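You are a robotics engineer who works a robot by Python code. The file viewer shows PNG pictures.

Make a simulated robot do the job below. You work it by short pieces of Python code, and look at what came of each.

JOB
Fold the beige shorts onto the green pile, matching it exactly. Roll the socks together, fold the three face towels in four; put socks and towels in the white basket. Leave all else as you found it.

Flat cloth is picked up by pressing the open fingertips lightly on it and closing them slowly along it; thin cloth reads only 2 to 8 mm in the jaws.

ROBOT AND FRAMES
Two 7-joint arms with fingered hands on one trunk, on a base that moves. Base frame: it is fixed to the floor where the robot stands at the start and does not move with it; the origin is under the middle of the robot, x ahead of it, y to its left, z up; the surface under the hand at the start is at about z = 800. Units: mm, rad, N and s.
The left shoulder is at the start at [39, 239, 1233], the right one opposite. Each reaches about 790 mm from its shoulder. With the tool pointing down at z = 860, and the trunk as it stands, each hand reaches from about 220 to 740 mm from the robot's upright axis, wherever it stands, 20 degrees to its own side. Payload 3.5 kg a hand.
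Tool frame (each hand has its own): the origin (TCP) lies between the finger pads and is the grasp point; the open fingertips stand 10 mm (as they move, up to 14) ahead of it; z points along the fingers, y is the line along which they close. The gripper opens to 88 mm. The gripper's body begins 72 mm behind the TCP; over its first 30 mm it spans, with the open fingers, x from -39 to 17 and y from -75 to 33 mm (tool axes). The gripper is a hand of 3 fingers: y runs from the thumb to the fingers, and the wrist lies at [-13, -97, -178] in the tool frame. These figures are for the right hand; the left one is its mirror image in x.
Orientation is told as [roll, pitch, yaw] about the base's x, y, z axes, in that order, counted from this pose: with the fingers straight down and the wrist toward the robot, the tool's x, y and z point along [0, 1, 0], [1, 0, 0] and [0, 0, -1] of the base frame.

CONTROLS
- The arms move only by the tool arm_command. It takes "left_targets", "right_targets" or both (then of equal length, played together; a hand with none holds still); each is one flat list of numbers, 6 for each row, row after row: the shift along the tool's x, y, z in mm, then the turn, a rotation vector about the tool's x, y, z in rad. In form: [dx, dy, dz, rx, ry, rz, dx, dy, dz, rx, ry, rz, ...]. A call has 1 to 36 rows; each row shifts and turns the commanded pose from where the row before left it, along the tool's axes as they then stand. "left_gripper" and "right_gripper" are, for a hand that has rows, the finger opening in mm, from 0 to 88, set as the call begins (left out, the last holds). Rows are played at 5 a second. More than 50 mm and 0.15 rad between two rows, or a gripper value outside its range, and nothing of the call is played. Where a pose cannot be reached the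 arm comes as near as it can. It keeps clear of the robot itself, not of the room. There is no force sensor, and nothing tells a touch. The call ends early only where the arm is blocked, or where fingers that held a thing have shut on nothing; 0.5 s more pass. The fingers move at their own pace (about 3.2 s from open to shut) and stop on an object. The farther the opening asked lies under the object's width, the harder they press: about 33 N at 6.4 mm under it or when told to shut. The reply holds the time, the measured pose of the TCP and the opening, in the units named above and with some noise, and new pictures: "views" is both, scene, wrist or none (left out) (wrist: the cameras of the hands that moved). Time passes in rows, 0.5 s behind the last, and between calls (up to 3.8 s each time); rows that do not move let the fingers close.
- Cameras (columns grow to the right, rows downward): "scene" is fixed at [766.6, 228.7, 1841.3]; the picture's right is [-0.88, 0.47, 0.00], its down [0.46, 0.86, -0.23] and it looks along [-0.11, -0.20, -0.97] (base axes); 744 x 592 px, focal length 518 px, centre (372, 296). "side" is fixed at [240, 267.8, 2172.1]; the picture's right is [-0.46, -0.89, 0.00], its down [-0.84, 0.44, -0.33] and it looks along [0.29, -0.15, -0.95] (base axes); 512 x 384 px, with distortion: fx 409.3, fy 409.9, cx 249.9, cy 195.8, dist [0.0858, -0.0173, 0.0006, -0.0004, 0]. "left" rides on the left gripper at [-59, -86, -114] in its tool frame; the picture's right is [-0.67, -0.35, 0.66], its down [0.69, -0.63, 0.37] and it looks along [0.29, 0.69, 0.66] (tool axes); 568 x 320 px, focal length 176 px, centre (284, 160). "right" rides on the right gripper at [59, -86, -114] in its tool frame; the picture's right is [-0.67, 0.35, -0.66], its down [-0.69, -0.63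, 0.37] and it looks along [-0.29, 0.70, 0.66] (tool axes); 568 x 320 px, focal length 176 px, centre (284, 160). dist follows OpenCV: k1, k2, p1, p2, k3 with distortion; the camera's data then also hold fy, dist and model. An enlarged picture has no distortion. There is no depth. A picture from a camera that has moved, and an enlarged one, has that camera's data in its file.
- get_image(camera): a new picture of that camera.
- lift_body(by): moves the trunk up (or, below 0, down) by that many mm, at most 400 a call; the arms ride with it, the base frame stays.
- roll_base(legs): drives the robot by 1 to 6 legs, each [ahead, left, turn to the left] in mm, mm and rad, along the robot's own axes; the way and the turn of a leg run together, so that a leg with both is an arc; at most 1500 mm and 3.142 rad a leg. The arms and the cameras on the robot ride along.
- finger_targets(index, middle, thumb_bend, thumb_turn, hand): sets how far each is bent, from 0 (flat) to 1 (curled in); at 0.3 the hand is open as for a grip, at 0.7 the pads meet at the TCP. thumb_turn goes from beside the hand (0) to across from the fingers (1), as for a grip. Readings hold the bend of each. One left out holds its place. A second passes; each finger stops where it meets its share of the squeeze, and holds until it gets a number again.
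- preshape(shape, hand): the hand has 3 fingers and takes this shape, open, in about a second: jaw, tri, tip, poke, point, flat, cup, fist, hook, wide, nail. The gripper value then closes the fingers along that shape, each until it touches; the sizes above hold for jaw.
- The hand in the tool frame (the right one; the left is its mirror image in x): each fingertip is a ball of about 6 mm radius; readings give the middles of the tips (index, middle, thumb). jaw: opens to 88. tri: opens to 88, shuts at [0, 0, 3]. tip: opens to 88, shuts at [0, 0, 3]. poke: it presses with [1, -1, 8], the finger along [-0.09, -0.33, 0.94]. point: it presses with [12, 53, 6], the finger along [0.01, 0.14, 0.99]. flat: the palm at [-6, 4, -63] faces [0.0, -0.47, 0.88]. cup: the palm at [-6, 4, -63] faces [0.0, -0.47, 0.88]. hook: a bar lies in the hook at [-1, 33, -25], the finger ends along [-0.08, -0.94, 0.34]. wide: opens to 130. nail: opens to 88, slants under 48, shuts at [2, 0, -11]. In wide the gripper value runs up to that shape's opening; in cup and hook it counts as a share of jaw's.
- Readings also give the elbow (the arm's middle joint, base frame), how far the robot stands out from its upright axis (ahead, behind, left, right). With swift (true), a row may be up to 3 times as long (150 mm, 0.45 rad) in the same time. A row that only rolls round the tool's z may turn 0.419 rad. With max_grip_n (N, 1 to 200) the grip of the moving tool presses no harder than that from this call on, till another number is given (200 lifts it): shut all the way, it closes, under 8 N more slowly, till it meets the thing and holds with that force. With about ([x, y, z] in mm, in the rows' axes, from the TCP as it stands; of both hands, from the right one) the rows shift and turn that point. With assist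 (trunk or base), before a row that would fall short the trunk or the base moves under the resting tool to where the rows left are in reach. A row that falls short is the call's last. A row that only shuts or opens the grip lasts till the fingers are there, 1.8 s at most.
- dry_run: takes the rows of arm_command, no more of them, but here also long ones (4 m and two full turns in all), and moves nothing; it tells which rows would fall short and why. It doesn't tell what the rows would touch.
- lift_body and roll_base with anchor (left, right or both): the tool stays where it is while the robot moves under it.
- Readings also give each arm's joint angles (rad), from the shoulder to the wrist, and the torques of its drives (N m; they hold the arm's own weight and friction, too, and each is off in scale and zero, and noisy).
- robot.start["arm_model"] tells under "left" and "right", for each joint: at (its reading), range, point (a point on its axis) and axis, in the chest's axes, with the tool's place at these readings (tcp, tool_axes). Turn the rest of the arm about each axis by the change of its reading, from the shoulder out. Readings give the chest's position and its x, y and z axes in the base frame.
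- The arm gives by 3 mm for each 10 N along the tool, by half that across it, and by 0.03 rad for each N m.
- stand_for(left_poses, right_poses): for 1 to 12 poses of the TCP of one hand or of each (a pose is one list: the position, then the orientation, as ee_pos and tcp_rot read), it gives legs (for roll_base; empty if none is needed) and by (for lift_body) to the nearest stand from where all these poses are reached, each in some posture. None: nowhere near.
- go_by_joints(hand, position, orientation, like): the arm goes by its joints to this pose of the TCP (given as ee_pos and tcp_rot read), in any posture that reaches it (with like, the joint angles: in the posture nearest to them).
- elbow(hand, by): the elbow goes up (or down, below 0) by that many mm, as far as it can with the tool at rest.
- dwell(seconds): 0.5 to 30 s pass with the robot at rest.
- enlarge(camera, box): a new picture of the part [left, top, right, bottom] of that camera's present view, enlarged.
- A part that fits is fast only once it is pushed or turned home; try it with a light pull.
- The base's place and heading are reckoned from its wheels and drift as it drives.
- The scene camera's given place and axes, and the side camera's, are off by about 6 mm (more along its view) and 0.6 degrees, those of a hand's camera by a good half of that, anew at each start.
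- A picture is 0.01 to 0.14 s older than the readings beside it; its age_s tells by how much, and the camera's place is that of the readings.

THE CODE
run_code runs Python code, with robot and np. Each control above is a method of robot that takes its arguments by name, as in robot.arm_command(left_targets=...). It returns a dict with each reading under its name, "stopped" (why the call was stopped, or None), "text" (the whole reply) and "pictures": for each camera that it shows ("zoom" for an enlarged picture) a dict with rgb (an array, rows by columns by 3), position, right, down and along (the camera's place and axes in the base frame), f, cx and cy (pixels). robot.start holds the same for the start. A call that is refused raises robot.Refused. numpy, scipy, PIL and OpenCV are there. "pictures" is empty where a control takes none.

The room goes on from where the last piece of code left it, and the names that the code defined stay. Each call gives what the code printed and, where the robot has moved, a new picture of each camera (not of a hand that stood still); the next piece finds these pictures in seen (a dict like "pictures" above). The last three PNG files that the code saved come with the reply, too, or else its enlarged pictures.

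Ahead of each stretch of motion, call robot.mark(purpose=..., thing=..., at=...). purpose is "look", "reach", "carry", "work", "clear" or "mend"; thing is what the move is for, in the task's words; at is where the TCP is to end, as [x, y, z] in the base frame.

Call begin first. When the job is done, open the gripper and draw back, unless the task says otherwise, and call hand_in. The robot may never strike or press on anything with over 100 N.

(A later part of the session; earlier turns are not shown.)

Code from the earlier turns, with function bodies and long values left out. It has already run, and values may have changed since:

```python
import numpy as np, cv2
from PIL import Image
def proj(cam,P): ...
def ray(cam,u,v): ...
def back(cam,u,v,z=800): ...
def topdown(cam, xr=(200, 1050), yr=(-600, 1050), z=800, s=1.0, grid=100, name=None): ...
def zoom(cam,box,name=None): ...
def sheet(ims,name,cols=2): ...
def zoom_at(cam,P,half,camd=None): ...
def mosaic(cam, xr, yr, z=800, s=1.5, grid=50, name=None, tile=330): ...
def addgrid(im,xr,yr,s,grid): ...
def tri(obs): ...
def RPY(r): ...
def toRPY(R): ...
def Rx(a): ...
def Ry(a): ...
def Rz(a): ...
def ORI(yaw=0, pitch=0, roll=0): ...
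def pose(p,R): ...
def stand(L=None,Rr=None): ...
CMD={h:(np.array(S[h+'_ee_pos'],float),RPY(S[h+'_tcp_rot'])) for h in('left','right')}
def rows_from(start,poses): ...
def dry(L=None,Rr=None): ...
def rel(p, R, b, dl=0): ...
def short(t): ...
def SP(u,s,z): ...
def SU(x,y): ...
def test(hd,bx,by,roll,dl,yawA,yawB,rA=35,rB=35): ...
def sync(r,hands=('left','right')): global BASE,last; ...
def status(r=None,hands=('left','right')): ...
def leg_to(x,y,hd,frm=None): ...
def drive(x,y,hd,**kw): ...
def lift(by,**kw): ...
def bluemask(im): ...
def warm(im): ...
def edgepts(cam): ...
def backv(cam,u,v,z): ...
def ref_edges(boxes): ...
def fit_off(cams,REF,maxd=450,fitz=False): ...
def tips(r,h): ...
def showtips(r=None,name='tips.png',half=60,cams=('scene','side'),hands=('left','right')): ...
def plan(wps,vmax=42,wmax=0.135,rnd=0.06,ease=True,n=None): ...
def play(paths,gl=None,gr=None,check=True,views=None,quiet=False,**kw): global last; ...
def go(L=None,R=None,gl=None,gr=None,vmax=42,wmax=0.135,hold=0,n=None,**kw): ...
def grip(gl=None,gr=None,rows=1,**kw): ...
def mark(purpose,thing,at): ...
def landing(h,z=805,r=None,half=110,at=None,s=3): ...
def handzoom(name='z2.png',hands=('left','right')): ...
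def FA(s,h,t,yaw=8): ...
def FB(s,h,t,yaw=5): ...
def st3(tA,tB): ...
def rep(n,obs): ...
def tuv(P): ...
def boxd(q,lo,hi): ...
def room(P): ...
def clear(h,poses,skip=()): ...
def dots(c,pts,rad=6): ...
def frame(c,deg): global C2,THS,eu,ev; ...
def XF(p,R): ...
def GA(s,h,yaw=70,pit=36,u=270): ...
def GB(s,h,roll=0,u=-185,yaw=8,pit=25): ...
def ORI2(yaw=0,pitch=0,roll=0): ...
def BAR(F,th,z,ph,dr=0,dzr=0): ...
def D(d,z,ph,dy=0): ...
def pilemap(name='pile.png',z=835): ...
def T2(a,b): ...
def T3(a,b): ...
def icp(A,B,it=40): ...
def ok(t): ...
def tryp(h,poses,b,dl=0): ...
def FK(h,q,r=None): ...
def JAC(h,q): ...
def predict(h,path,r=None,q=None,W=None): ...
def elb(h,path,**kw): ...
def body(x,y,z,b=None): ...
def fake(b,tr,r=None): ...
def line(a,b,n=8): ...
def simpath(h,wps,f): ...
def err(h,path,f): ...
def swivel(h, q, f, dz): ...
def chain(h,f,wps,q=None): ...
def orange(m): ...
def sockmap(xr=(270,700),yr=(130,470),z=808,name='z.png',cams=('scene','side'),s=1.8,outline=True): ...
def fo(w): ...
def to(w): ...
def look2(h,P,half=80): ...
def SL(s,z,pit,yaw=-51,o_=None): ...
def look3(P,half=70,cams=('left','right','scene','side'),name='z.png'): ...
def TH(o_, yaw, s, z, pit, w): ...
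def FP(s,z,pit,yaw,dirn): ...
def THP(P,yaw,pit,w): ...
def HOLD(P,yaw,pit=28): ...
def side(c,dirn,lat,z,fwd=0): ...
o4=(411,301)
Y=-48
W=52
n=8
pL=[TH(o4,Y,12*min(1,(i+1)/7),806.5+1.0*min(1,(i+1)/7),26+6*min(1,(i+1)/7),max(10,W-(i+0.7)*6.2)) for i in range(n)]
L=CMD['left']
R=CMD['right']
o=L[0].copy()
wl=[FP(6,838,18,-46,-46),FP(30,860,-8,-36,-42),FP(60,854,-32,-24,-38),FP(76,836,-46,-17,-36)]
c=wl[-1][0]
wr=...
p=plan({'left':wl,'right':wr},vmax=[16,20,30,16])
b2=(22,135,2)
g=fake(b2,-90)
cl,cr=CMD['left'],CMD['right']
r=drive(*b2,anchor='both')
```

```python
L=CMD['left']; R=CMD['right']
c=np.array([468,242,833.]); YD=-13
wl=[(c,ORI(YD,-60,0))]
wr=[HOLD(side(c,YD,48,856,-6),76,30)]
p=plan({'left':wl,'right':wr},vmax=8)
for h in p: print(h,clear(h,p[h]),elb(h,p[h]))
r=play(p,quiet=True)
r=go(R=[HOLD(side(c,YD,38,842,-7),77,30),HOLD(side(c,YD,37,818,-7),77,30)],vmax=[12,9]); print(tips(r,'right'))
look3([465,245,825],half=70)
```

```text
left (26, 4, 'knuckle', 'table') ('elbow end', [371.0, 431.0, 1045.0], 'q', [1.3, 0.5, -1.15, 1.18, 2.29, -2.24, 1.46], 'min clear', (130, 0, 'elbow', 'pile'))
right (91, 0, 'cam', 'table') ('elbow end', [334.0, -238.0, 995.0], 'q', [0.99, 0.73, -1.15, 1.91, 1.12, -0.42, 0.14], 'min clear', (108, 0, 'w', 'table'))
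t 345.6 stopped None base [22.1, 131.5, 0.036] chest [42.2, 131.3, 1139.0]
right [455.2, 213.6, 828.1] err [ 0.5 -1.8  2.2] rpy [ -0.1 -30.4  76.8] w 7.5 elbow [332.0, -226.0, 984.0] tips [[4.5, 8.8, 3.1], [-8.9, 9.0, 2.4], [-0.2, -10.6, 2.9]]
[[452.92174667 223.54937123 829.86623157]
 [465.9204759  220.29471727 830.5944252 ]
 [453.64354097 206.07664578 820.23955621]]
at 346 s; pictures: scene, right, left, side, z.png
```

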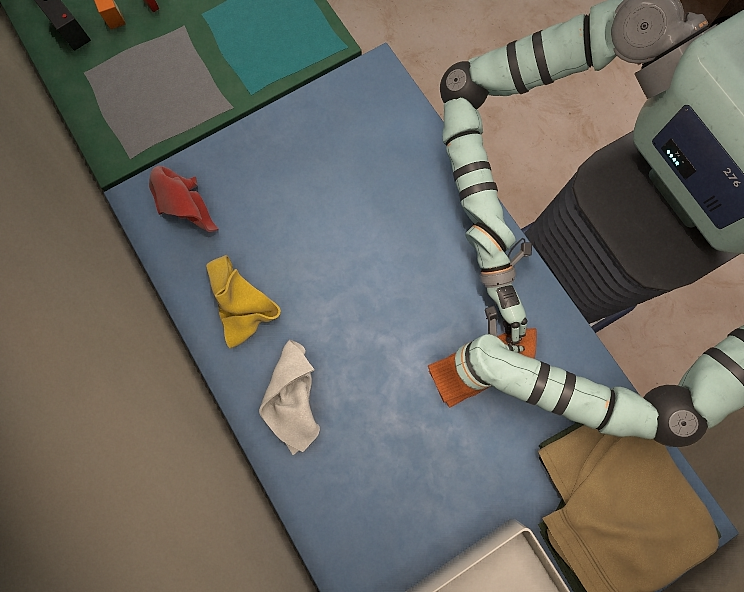

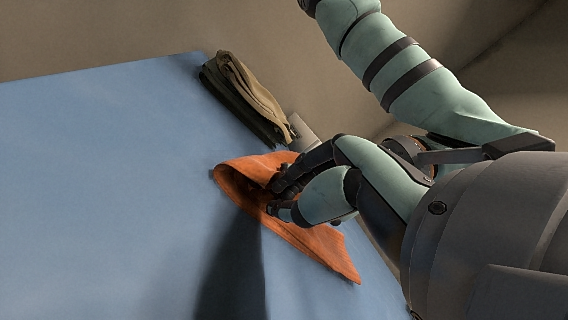

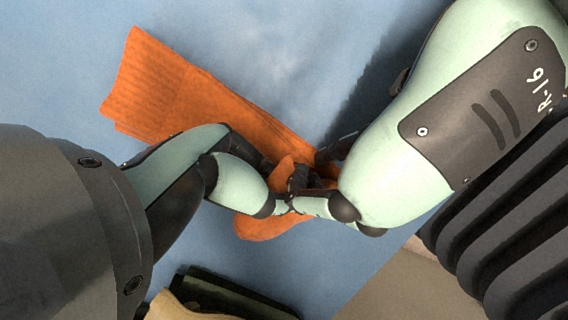

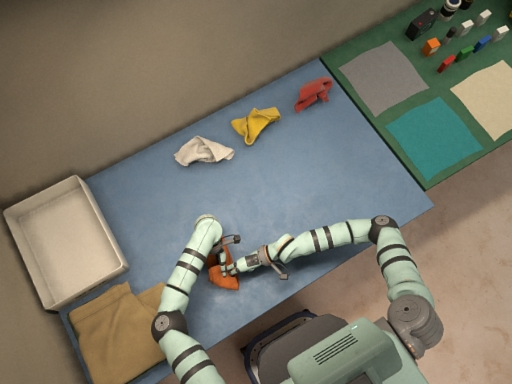

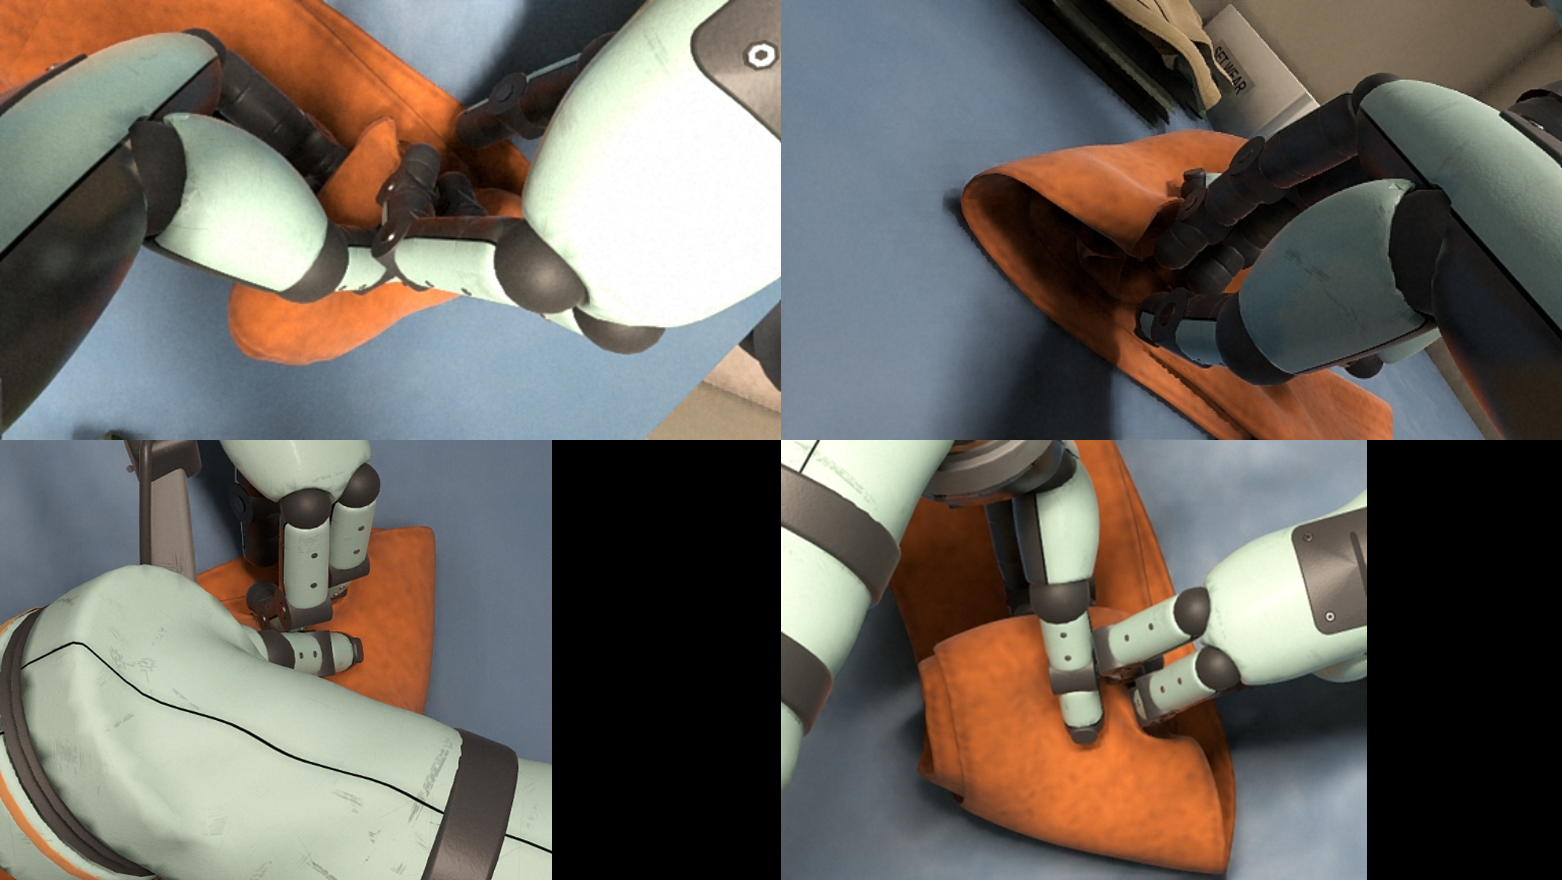

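```python
L=CMD['left']; fw=Rz(YD)@np.array([1.,0,0]); lf=Rz(YD)@np.array([0,1.,0])
pL=[(L[0]+fw*s+lf*l+[0,0,z],L[1]) for s,l,z in [(0,0,2),(1,1,5),(6,2,7),(18,4,7),(34,5,9)]]
mark('clear','socks',pL[-1][0])
r=play({'left':pL},gl=22,quiet=True)
L=CMD['left']
wl=[(L[0]+fw*10+[0,0,14],ORI(YD,-50,0)),(L[0]+fw*(-10)+lf*6+[0,0,50],ORI(YD,-15,0)),(np.array([444,256,875.]),ORI(YD,22,0))]
p=plan({'left':wl},vmax=[12,24,26]); print(elb('left',p['left']),clear('left',p['left']))
mark('reach','socks',[445,250,820])
r=play(p,gl=56)
look3([455,245,822],half=70)
m=addgrid(mosaic('left',(370,550),(150,350),z=808,s=3,grid=0,tile=200),(370,550),(150,350),3,20); Image.fromarray(m).save('l.png')
sockmap(xr=(370,660),yr=(140,360),z=815,s=2.2,outline=False,name='m.png')
```

```text
('elbow end', [232.0, 583.0, 977.0], 'q', [0.69, 0.93, -1.0, 2.44, 0.45, -1.6, 1.72], 'min clear', (86, 11, 'elbow', 'pile')) (39, 0, 'knuckle', 'table')
t 350.2 stopped None base [22.1, 131.5, 0.036] chest [41.2, 132.1, 1138.8]
left [442.9, 256.5, 875.0] err [-1.1  0.5  0. ] rpy [ -0.1 -22.  -13.1] w 56.4 elbow [228.0, 583.0, 975.0] tips [[-4.4, 34.0, 4.7], [8.9, 34.3, 3.2], [-0.2, -35.4, 2.5]]
at 350 s; pictures: scene, left, side, z.png, l.png, m.png
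```

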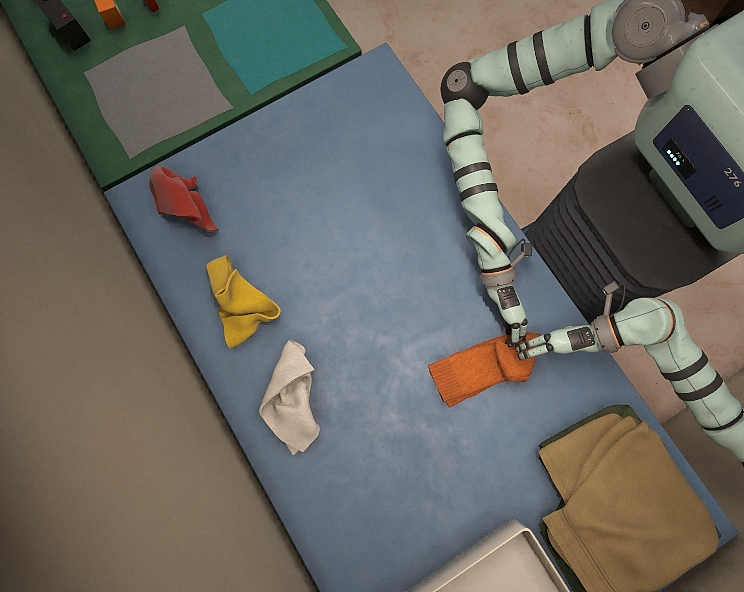

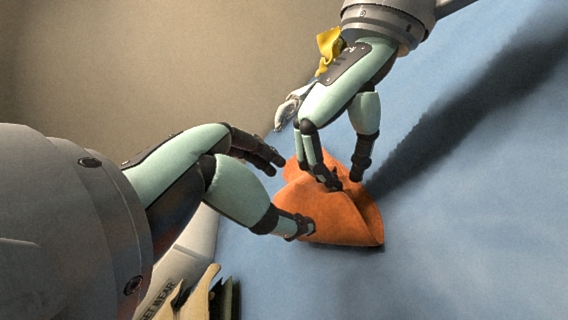

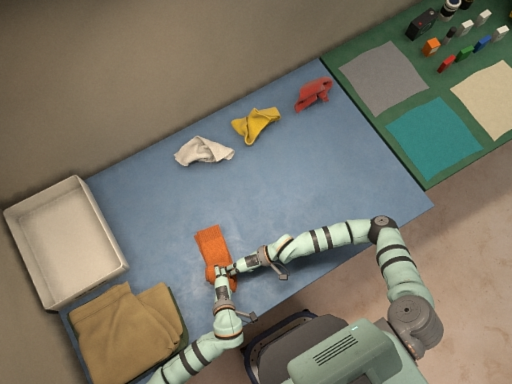

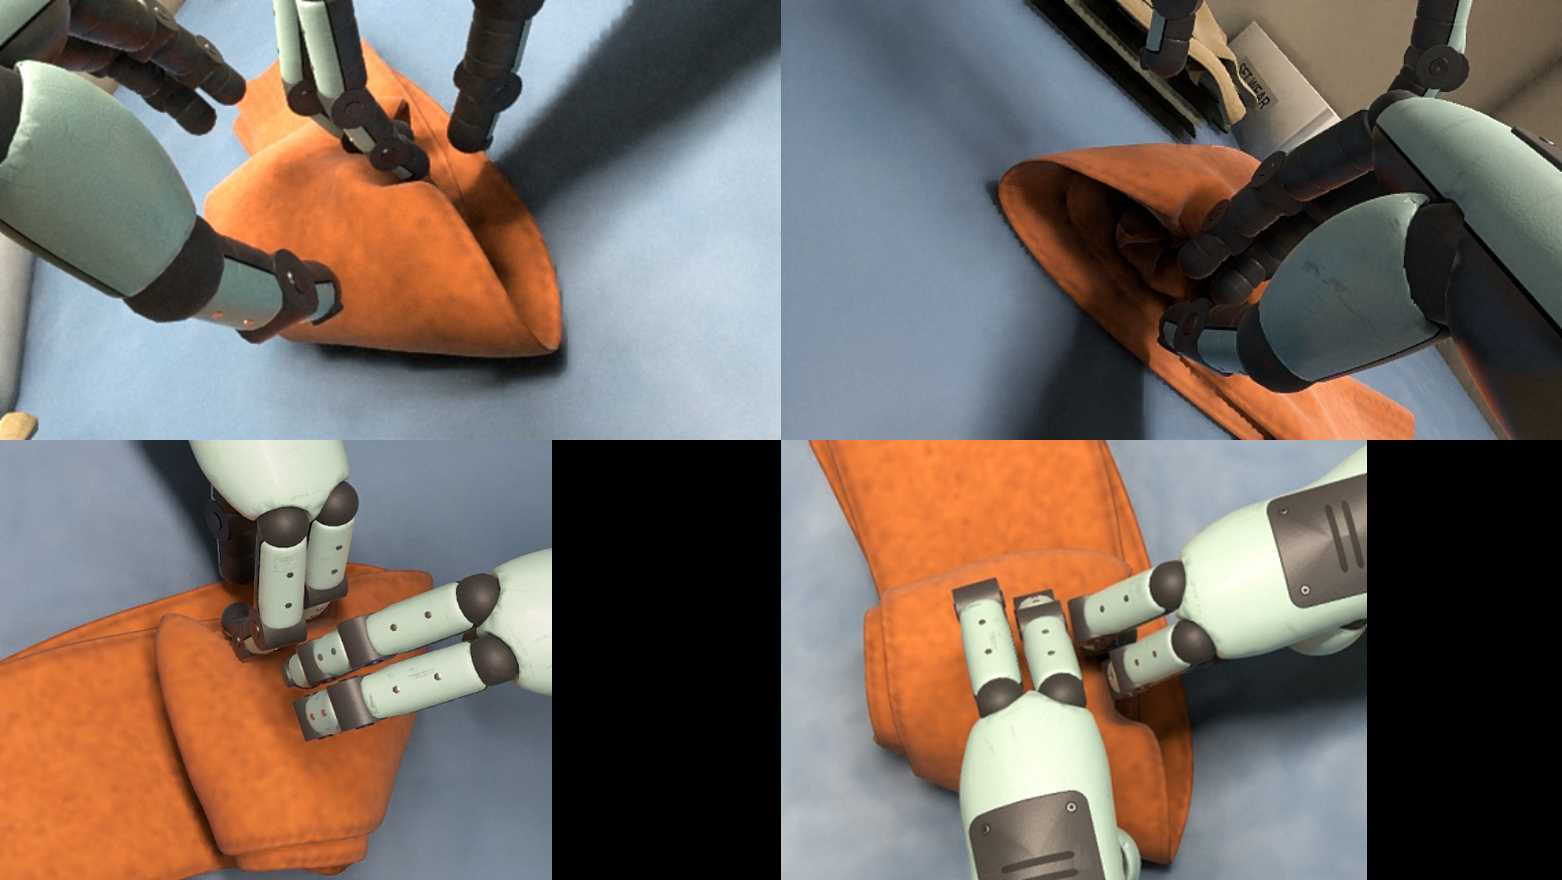

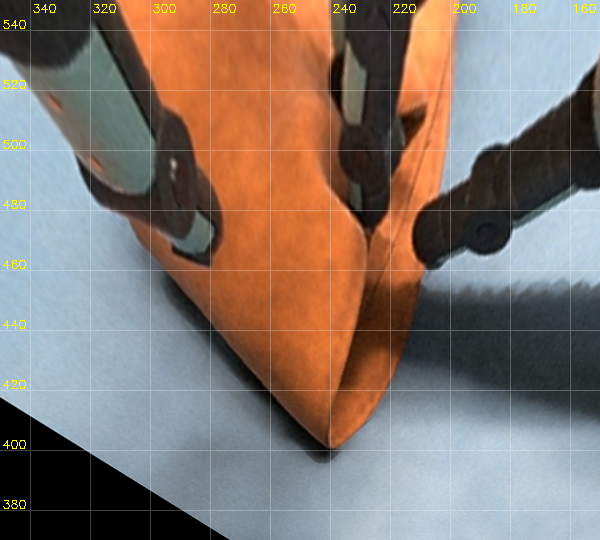

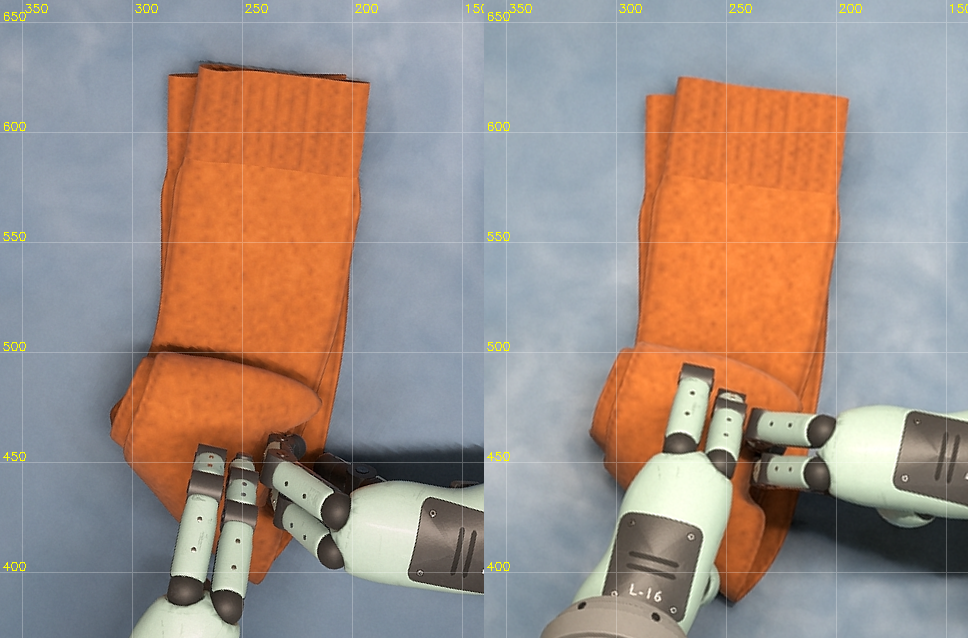

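```python
R=CMD['right']
o5=(408,256); Y=-10; W=78
wl=[TH(o5,Y,-18,836,24,W),TH(o5,Y,-12,809,24,W),TH(o5,Y,-2,806.4,24,W)]
wr=[(R[0]+[-1,-4,10],R[1]),HOLD((450,160,850),78,30),HOLD((480,140,850),82,30)]
p=plan({'left':wl,'right':wr},vmax=[16,20,22]); print(len(p['left']))
for h in p: print(h,clear(h,p[h]),elb(h,p[h]))
n=12
pL=[TH(o5,Y,-2+46*min(1,(i+0.8)/11),806.5+1.0*min(1,(i+1)/11),24+8*min(1,(i+1)/11),max(16,W-(i+0.7)*6.0)) for i in range(n)]
print(dry(L=p['left']+pL))
r=play(p,gl=W); print(tips(r,'left'))
look3([455,245,822],half=75)
```

```text
8
left (67, 6, 'palm', 'table') ('elbow end', [219.0, 568.0, 949.0], 'q', [0.63, 0.84, -1.1, 2.31, 0.21, -1.55, 1.78], 'min clear', (62, 7, 'fore', 'pile'))
right (61, 0, 'palm', 'table') ('elbow end', [387.0, -218.0, 1160.0], 'q', [1.65, 0.85, -2.03, 1.78, 1.05, 0.42, 0.16], 'min clear', (78, 0, 'w', 'table'))
every row is in reach
left fingertips at the last pose, as now bent (base frame): [[492.0, 236.0, 833.0], [494.0, 250.0, 834.0], [435.0, 252.0, 797.0]]
t 352.0 stopped None base [22.1, 131.5, 0.036] chest [41.4, 131.6, 1138.7]
left [446.0, 249.1, 828.1] err [-0.3 -0.1  0.4] rpy [  0.1 -24.   -9.9] w 78.9 elbow [213.0, 566.0, 944.0] tips [[-4.0, 45.1, 4.1], [9.5, 44.6, 2.4], [0.1, -44.1, 3.3]]
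right [481.1, 147.5, 858.2] err [-0.  -0.5  0.3] rpy [  0.  -29.8  81.8] w 7.8 elbow [333.0, -270.0, 1034.0] tips [[5.6, 9.4, 3.1], [-9.4, 9.7, 3.8], [-0.2, -10.6, 2.9]]
[[487.5429352  237.78822287 842.69617186]
 [488.72414726 251.28290196 844.07035317]
 [407.65698275 255.90853551 807.14369135]]
at 353 s; pictures: scene, right, left, side, z.png
```

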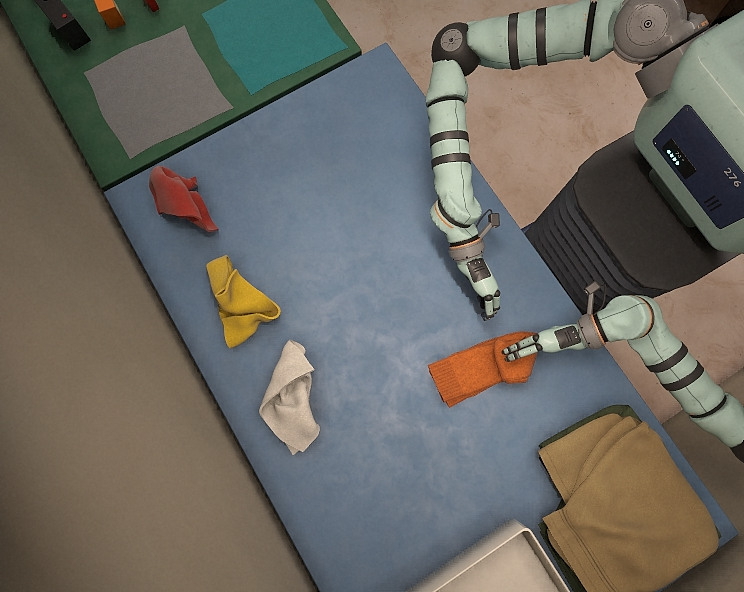

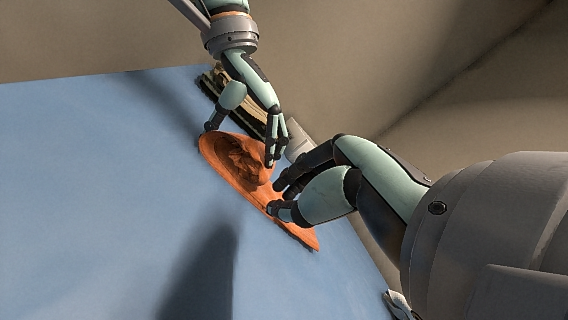

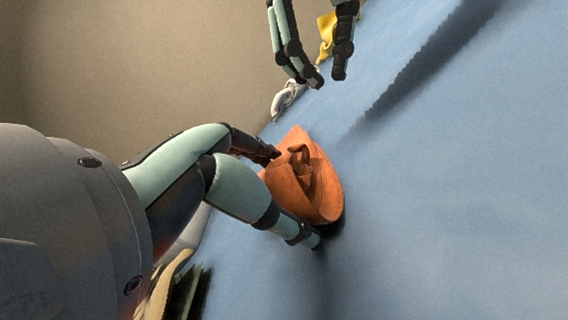

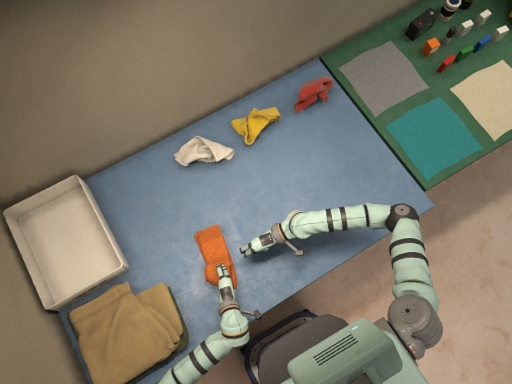

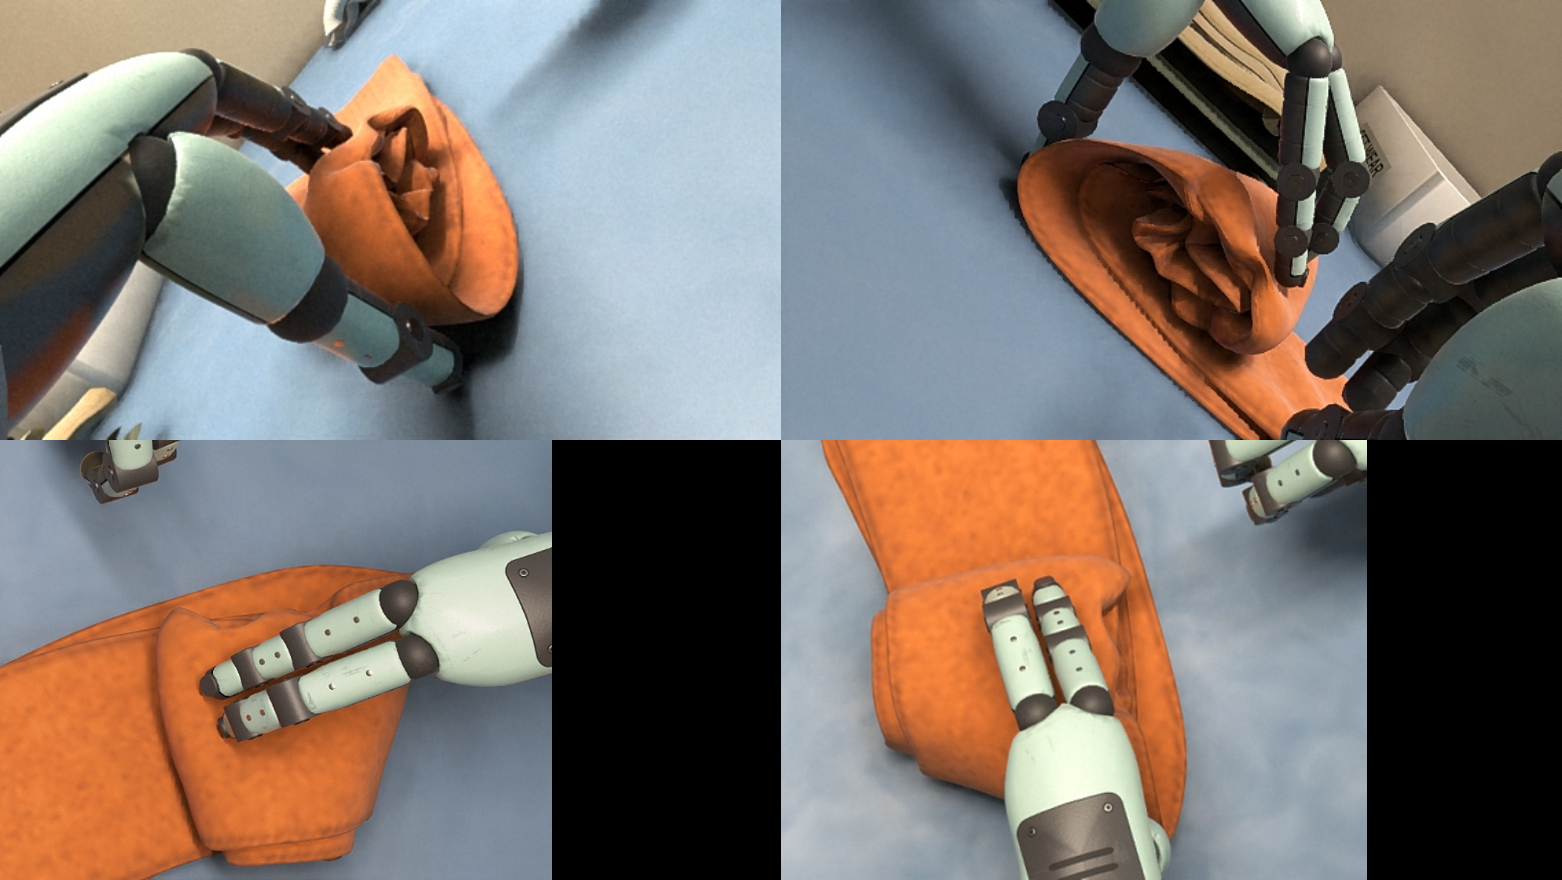

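```python
n=12
pL=[TH(o5,Y,-2+54*min(1,(i+0.8)/11),806.5+1.0*min(1,(i+1)/11),24+9*min(1,(i+1)/11),max(16,W-(i+0.7)*6.0)) for i in range(n)]
mark('work','socks',pL[-1][0])
r=play({'left':pL},gl=0,max_grip_n=8); print(tips(r,'left'))
look3([470,245,822],half=75)
```

```text
t 355.4 stopped None base [22.1, 131.5, 0.036] chest [40.3, 131.5, 1139.2]
left [469.2, 245.4, 820.4] err [-0.9  0.3  2.4] rpy [  0.  -33.2  -9.8] w 16.7 elbow [211.0, 563.0, 940.0] tips [[-4.9, 16.4, 4.9], [10.3, 12.8, 5.1], [0.4, -18.7, 3.0]]
[[484.53505113 237.77932042 825.27251983]
 [484.26015461 253.25176313 823.13524386]
 [455.46187926 248.17830782 807.65656859]]
at 356 s; pictures: scene, left, side, z.png
```

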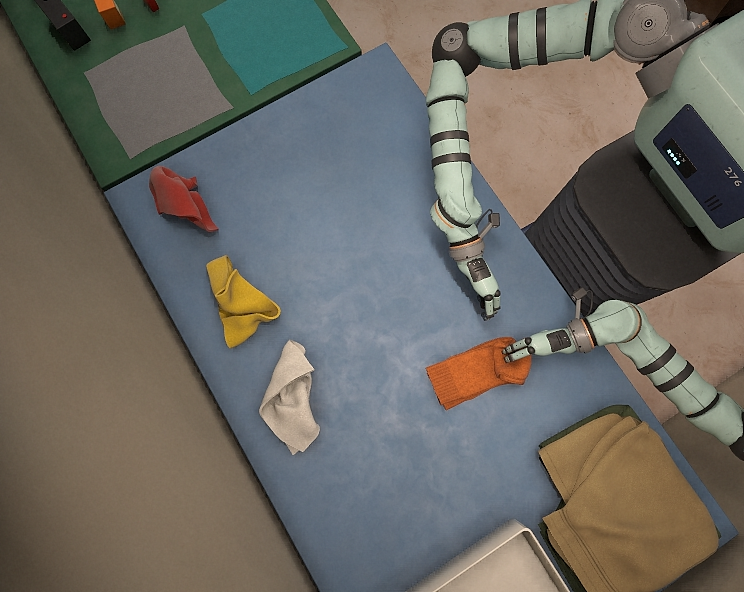

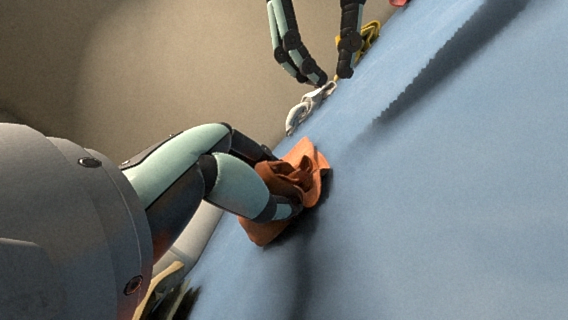

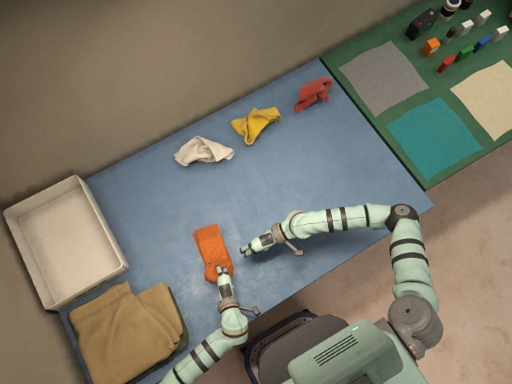

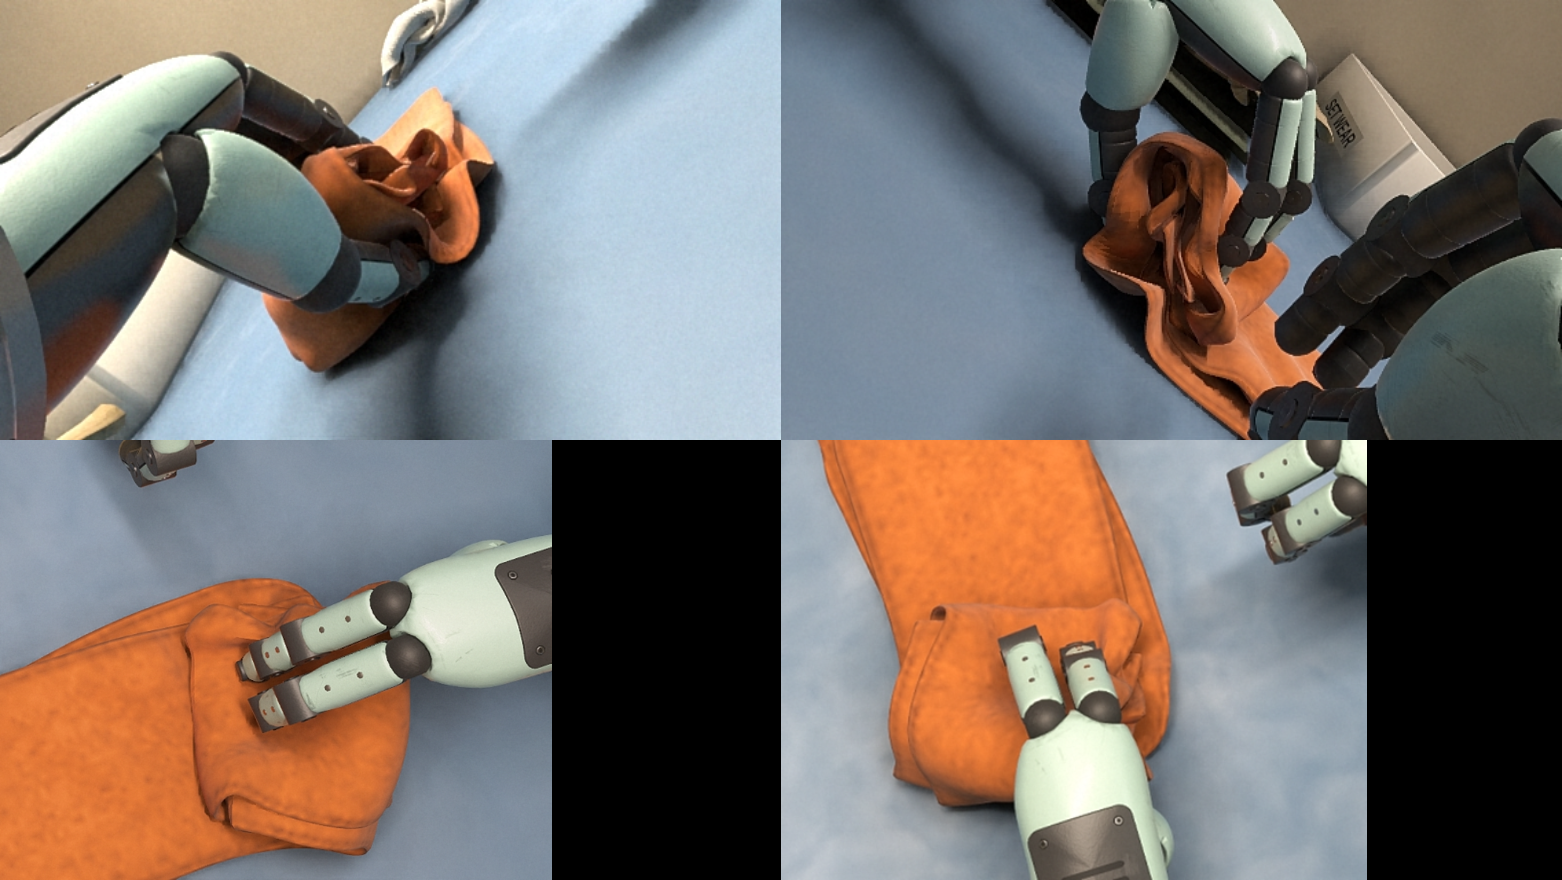

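```python
L=CMD['left']; R=CMD['right']
c=np.array([538,231,838.]); YD=-6
wl=[(np.array([478,243,836.]),ORI(-9,16,0)),(np.array([503,238,850.]),ORI(-8,-14,0)),(np.array([527,233,846.]),ORI(-7,-40,0)),(c,ORI(YD,-58,0))]
wr=[HOLD((490,140,852),82,30),HOLD((505,145,856),83,30),HOLD(side(c,YD,70,862,0),84,30),HOLD(side(c,YD,52,862,2),84,30)]
p=plan({'left':wl,'right':wr},vmax=16)
print(len(p['left']))
for h in p: print(h,clear(h,p[h]),elb(h,p[h]))
mark('work','socks',c)
r=play(p)
look3([540,238,828],half=75)
```

```text
14
left (34, 13, 'knuckle', 'table') ('elbow end', [380.0, 351.0, 1059.0], 'q', [1.4, 0.25, -0.98, 0.58, 2.1, -2.24, 1.23], 'min clear', (44, 0, 'fore', 'pile'))
right (92, 0, 'palm', 'table') ('elbow end', [359.0, -213.0, 1021.0], 'q', [1.12, 0.68, -1.12, 1.48, 2.27, -0.6, -0.91], 'min clear', (109, 0, 'w', 'table'))
t 360.0 stopped None base [22.1, 131.5, 0.036] chest [42.7, 131.3, 1139.0]
left [537.4, 231.8, 838.8] err [-0.6  0.8  0.8] rpy [ 0.5 57.9 -5.4] w 8.2 elbow [380.0, 365.0, 1057.0] tips [[-6.3, 7.9, 4.7], [8.6, 9.9, 3.3], [-0.7, -13.1, 3.0]]
right [535.9, 185.9, 870.0] err [ 0.5 -1.3  0.1] rpy [ -0.1 -30.   83.8] w 7.8 elbow [358.0, -217.0, 1022.0] tips [[5.6, 9.4, 3.1], [-9.4, 9.7, 3.8], [-0.2, -10.6, 2.9]]
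at 361 s; pictures: scene, right, left, side, z.png
```

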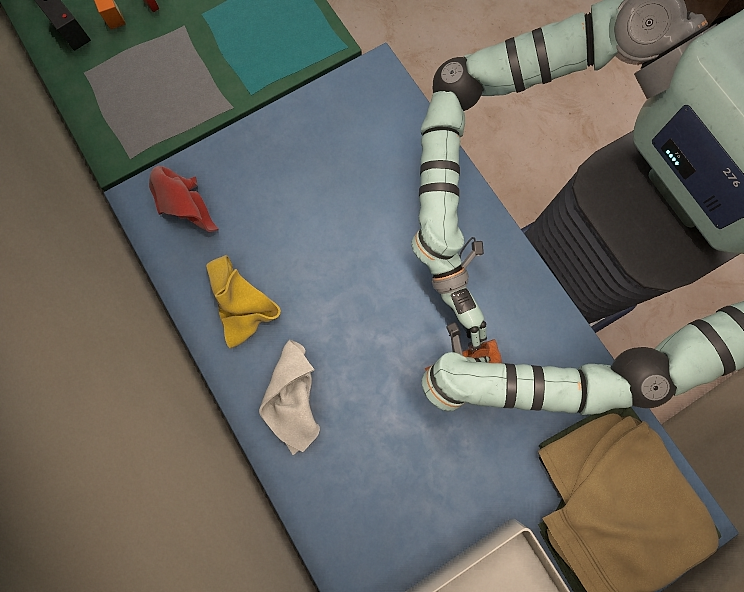

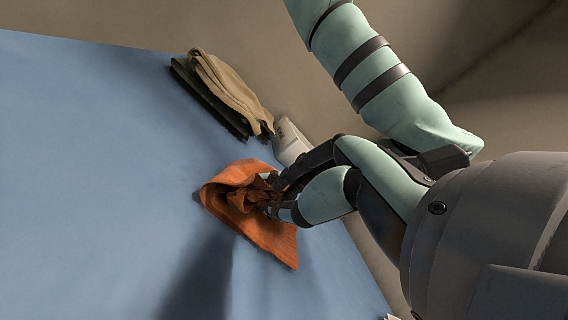

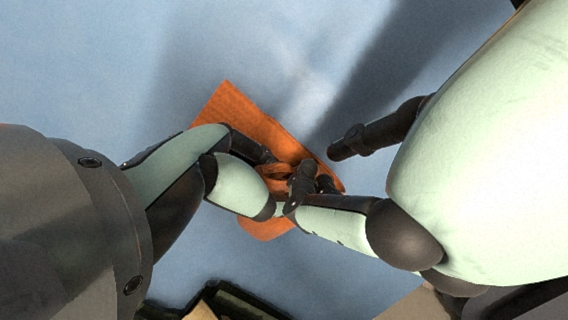

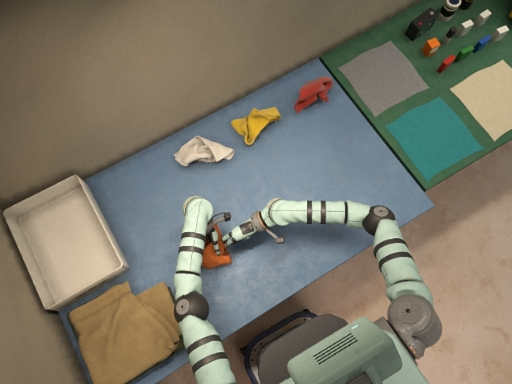

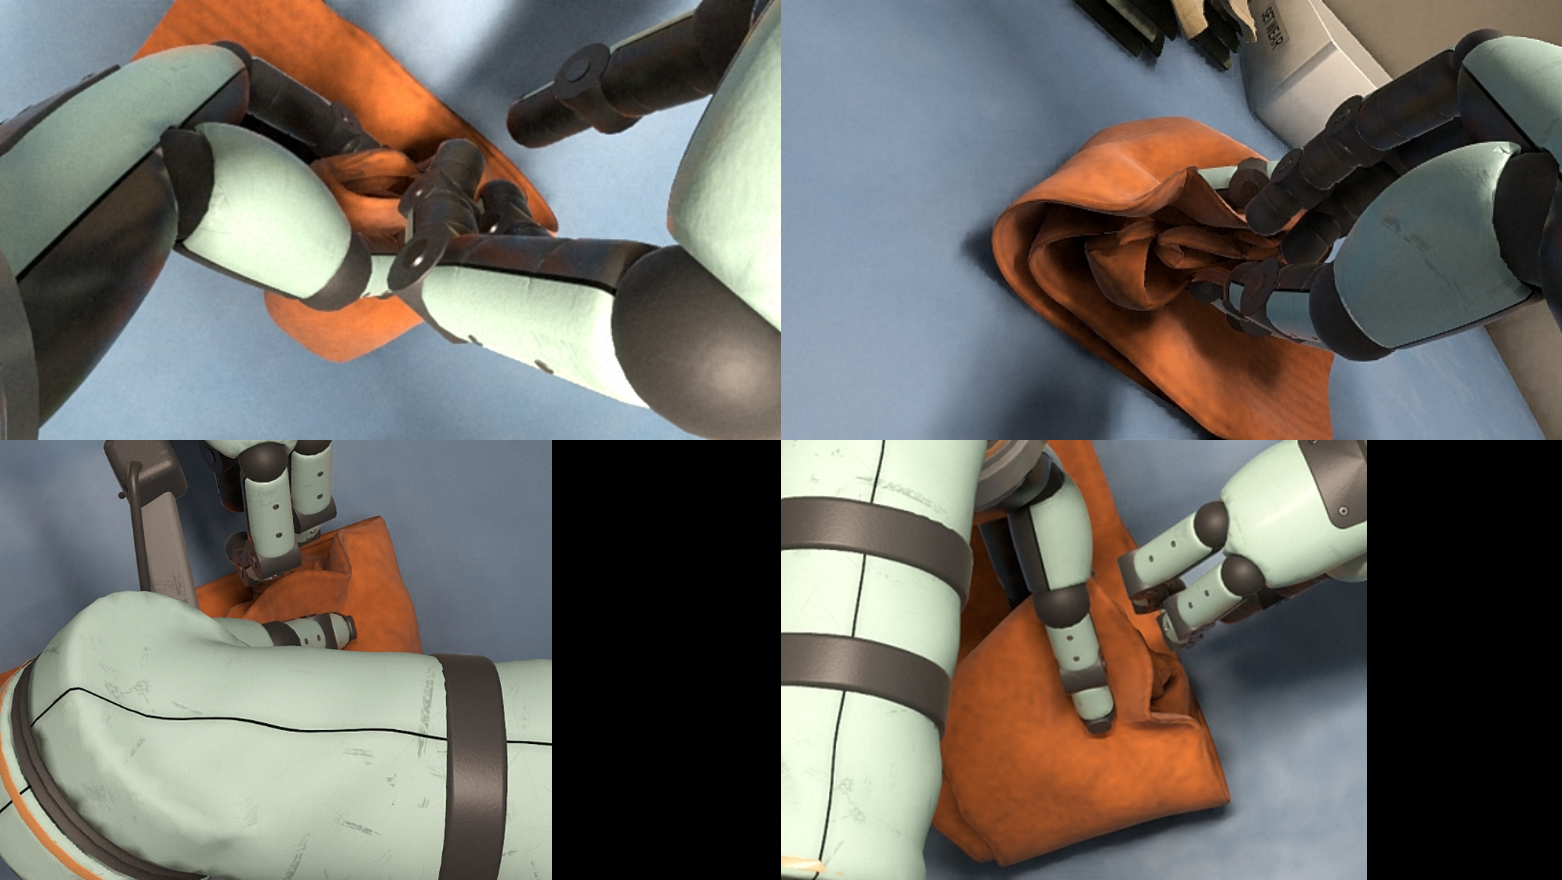

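```python
r=go(R=[HOLD((512,186,856),84,30),HOLD((509,193,838),84,30),HOLD((509,194,816),84,30)],vmax=[16,14,9]); print(tips(r,'right'))
L=CMD['left']; fw=Rz(YD)@np.array([1.,0,0]); lf=Rz(YD)@np.array([0,1.,0])
pL=[(L[0]+fw*s+lf*l+[0,0,z],ORI(YD,pit,0)) for s,l,z,pit in [(0,0,1,-58),(2,1,4,-57),(8,1,6,-55),(20,2,7,-51),(34,3,10,-46),(46,4,16,-40),(50,5,30,-33)]]
print(dry(L=pL))
mark('clear','socks',pL[-1][0])
r=play({'left':pL},gl=34,quiet=True)
L=CMD['left']
wl=[(np.array([560,245,892.]),ORI(YD,-8,0)),(np.array([520,252,885.]),ORI(YD,22,0))]
p=plan({'left':wl},vmax=[24,26]); print(elb('left',p['left']),clear('left',p['left']))
mark('reach','socks',[520,245,822])
r=play(p,gl=70)
look3([535,240,822],half=70)
m=addgrid(mosaic('left',(450,630),(150,350),z=808,s=3,grid=0,tile=200),(450,630),(150,350),3,20); Image.fromarray(m).save('l.png')
sockmap(xr=(440,670),yr=(140,360),z=815,s=2.4,outline=False,name='m.png')
```

```text
t 364.3 stopped None base [22.1, 131.5, 0.036] chest [42.5, 131.2, 1139.1]
right [510.1, 200.8, 825.0] err [ 0.3 -1.3  1.1] rpy [ -0.1 -30.1  83.8] w 7.8 elbow [348.0, -208.0, 996.0] tips [[5.6, 9.4, 3.1], [-9.4, 9.7, 3.8], [-0.2, -10.6, 2.9]]
[[505.58157192 211.03897414 827.01921177]
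 [520.55992666 210.01696474 826.58980982]
 [509.47412289 193.1035439  817.17805387]]
every row is in reach
left fingertips at the last pose, as now bent (base frame): [[593.0, 225.0, 860.0], [595.0, 240.0, 861.0], [576.0, 232.0, 872.0]]
('elbow end', [280.0, 554.0, 992.0], 'q', [0.88, 0.84, -1.0, 2.2, 0.56, -1.63, 1.78], 'min clear', (86, 8, 'elbow', 'pile')) (93, 0, 'knuckle', 'table')
t 369.5 stopped None base [22.1, 131.5, 0.036] chest [41.8, 131.9, 1139.1]
left [518.4, 254.0, 885.2] err [-1.6  2.   0.2] rpy [  0. -22.  -6.] w 70.4 elbow [276.0, 556.0, 993.0] tips [[-5.2, 41.0, 2.6], [8.6, 41.5, 2.5], [0.1, -42.4, 3.3]]
at 371 s; pictures: scene, right, left, side, z.png, l.png, m.png
```

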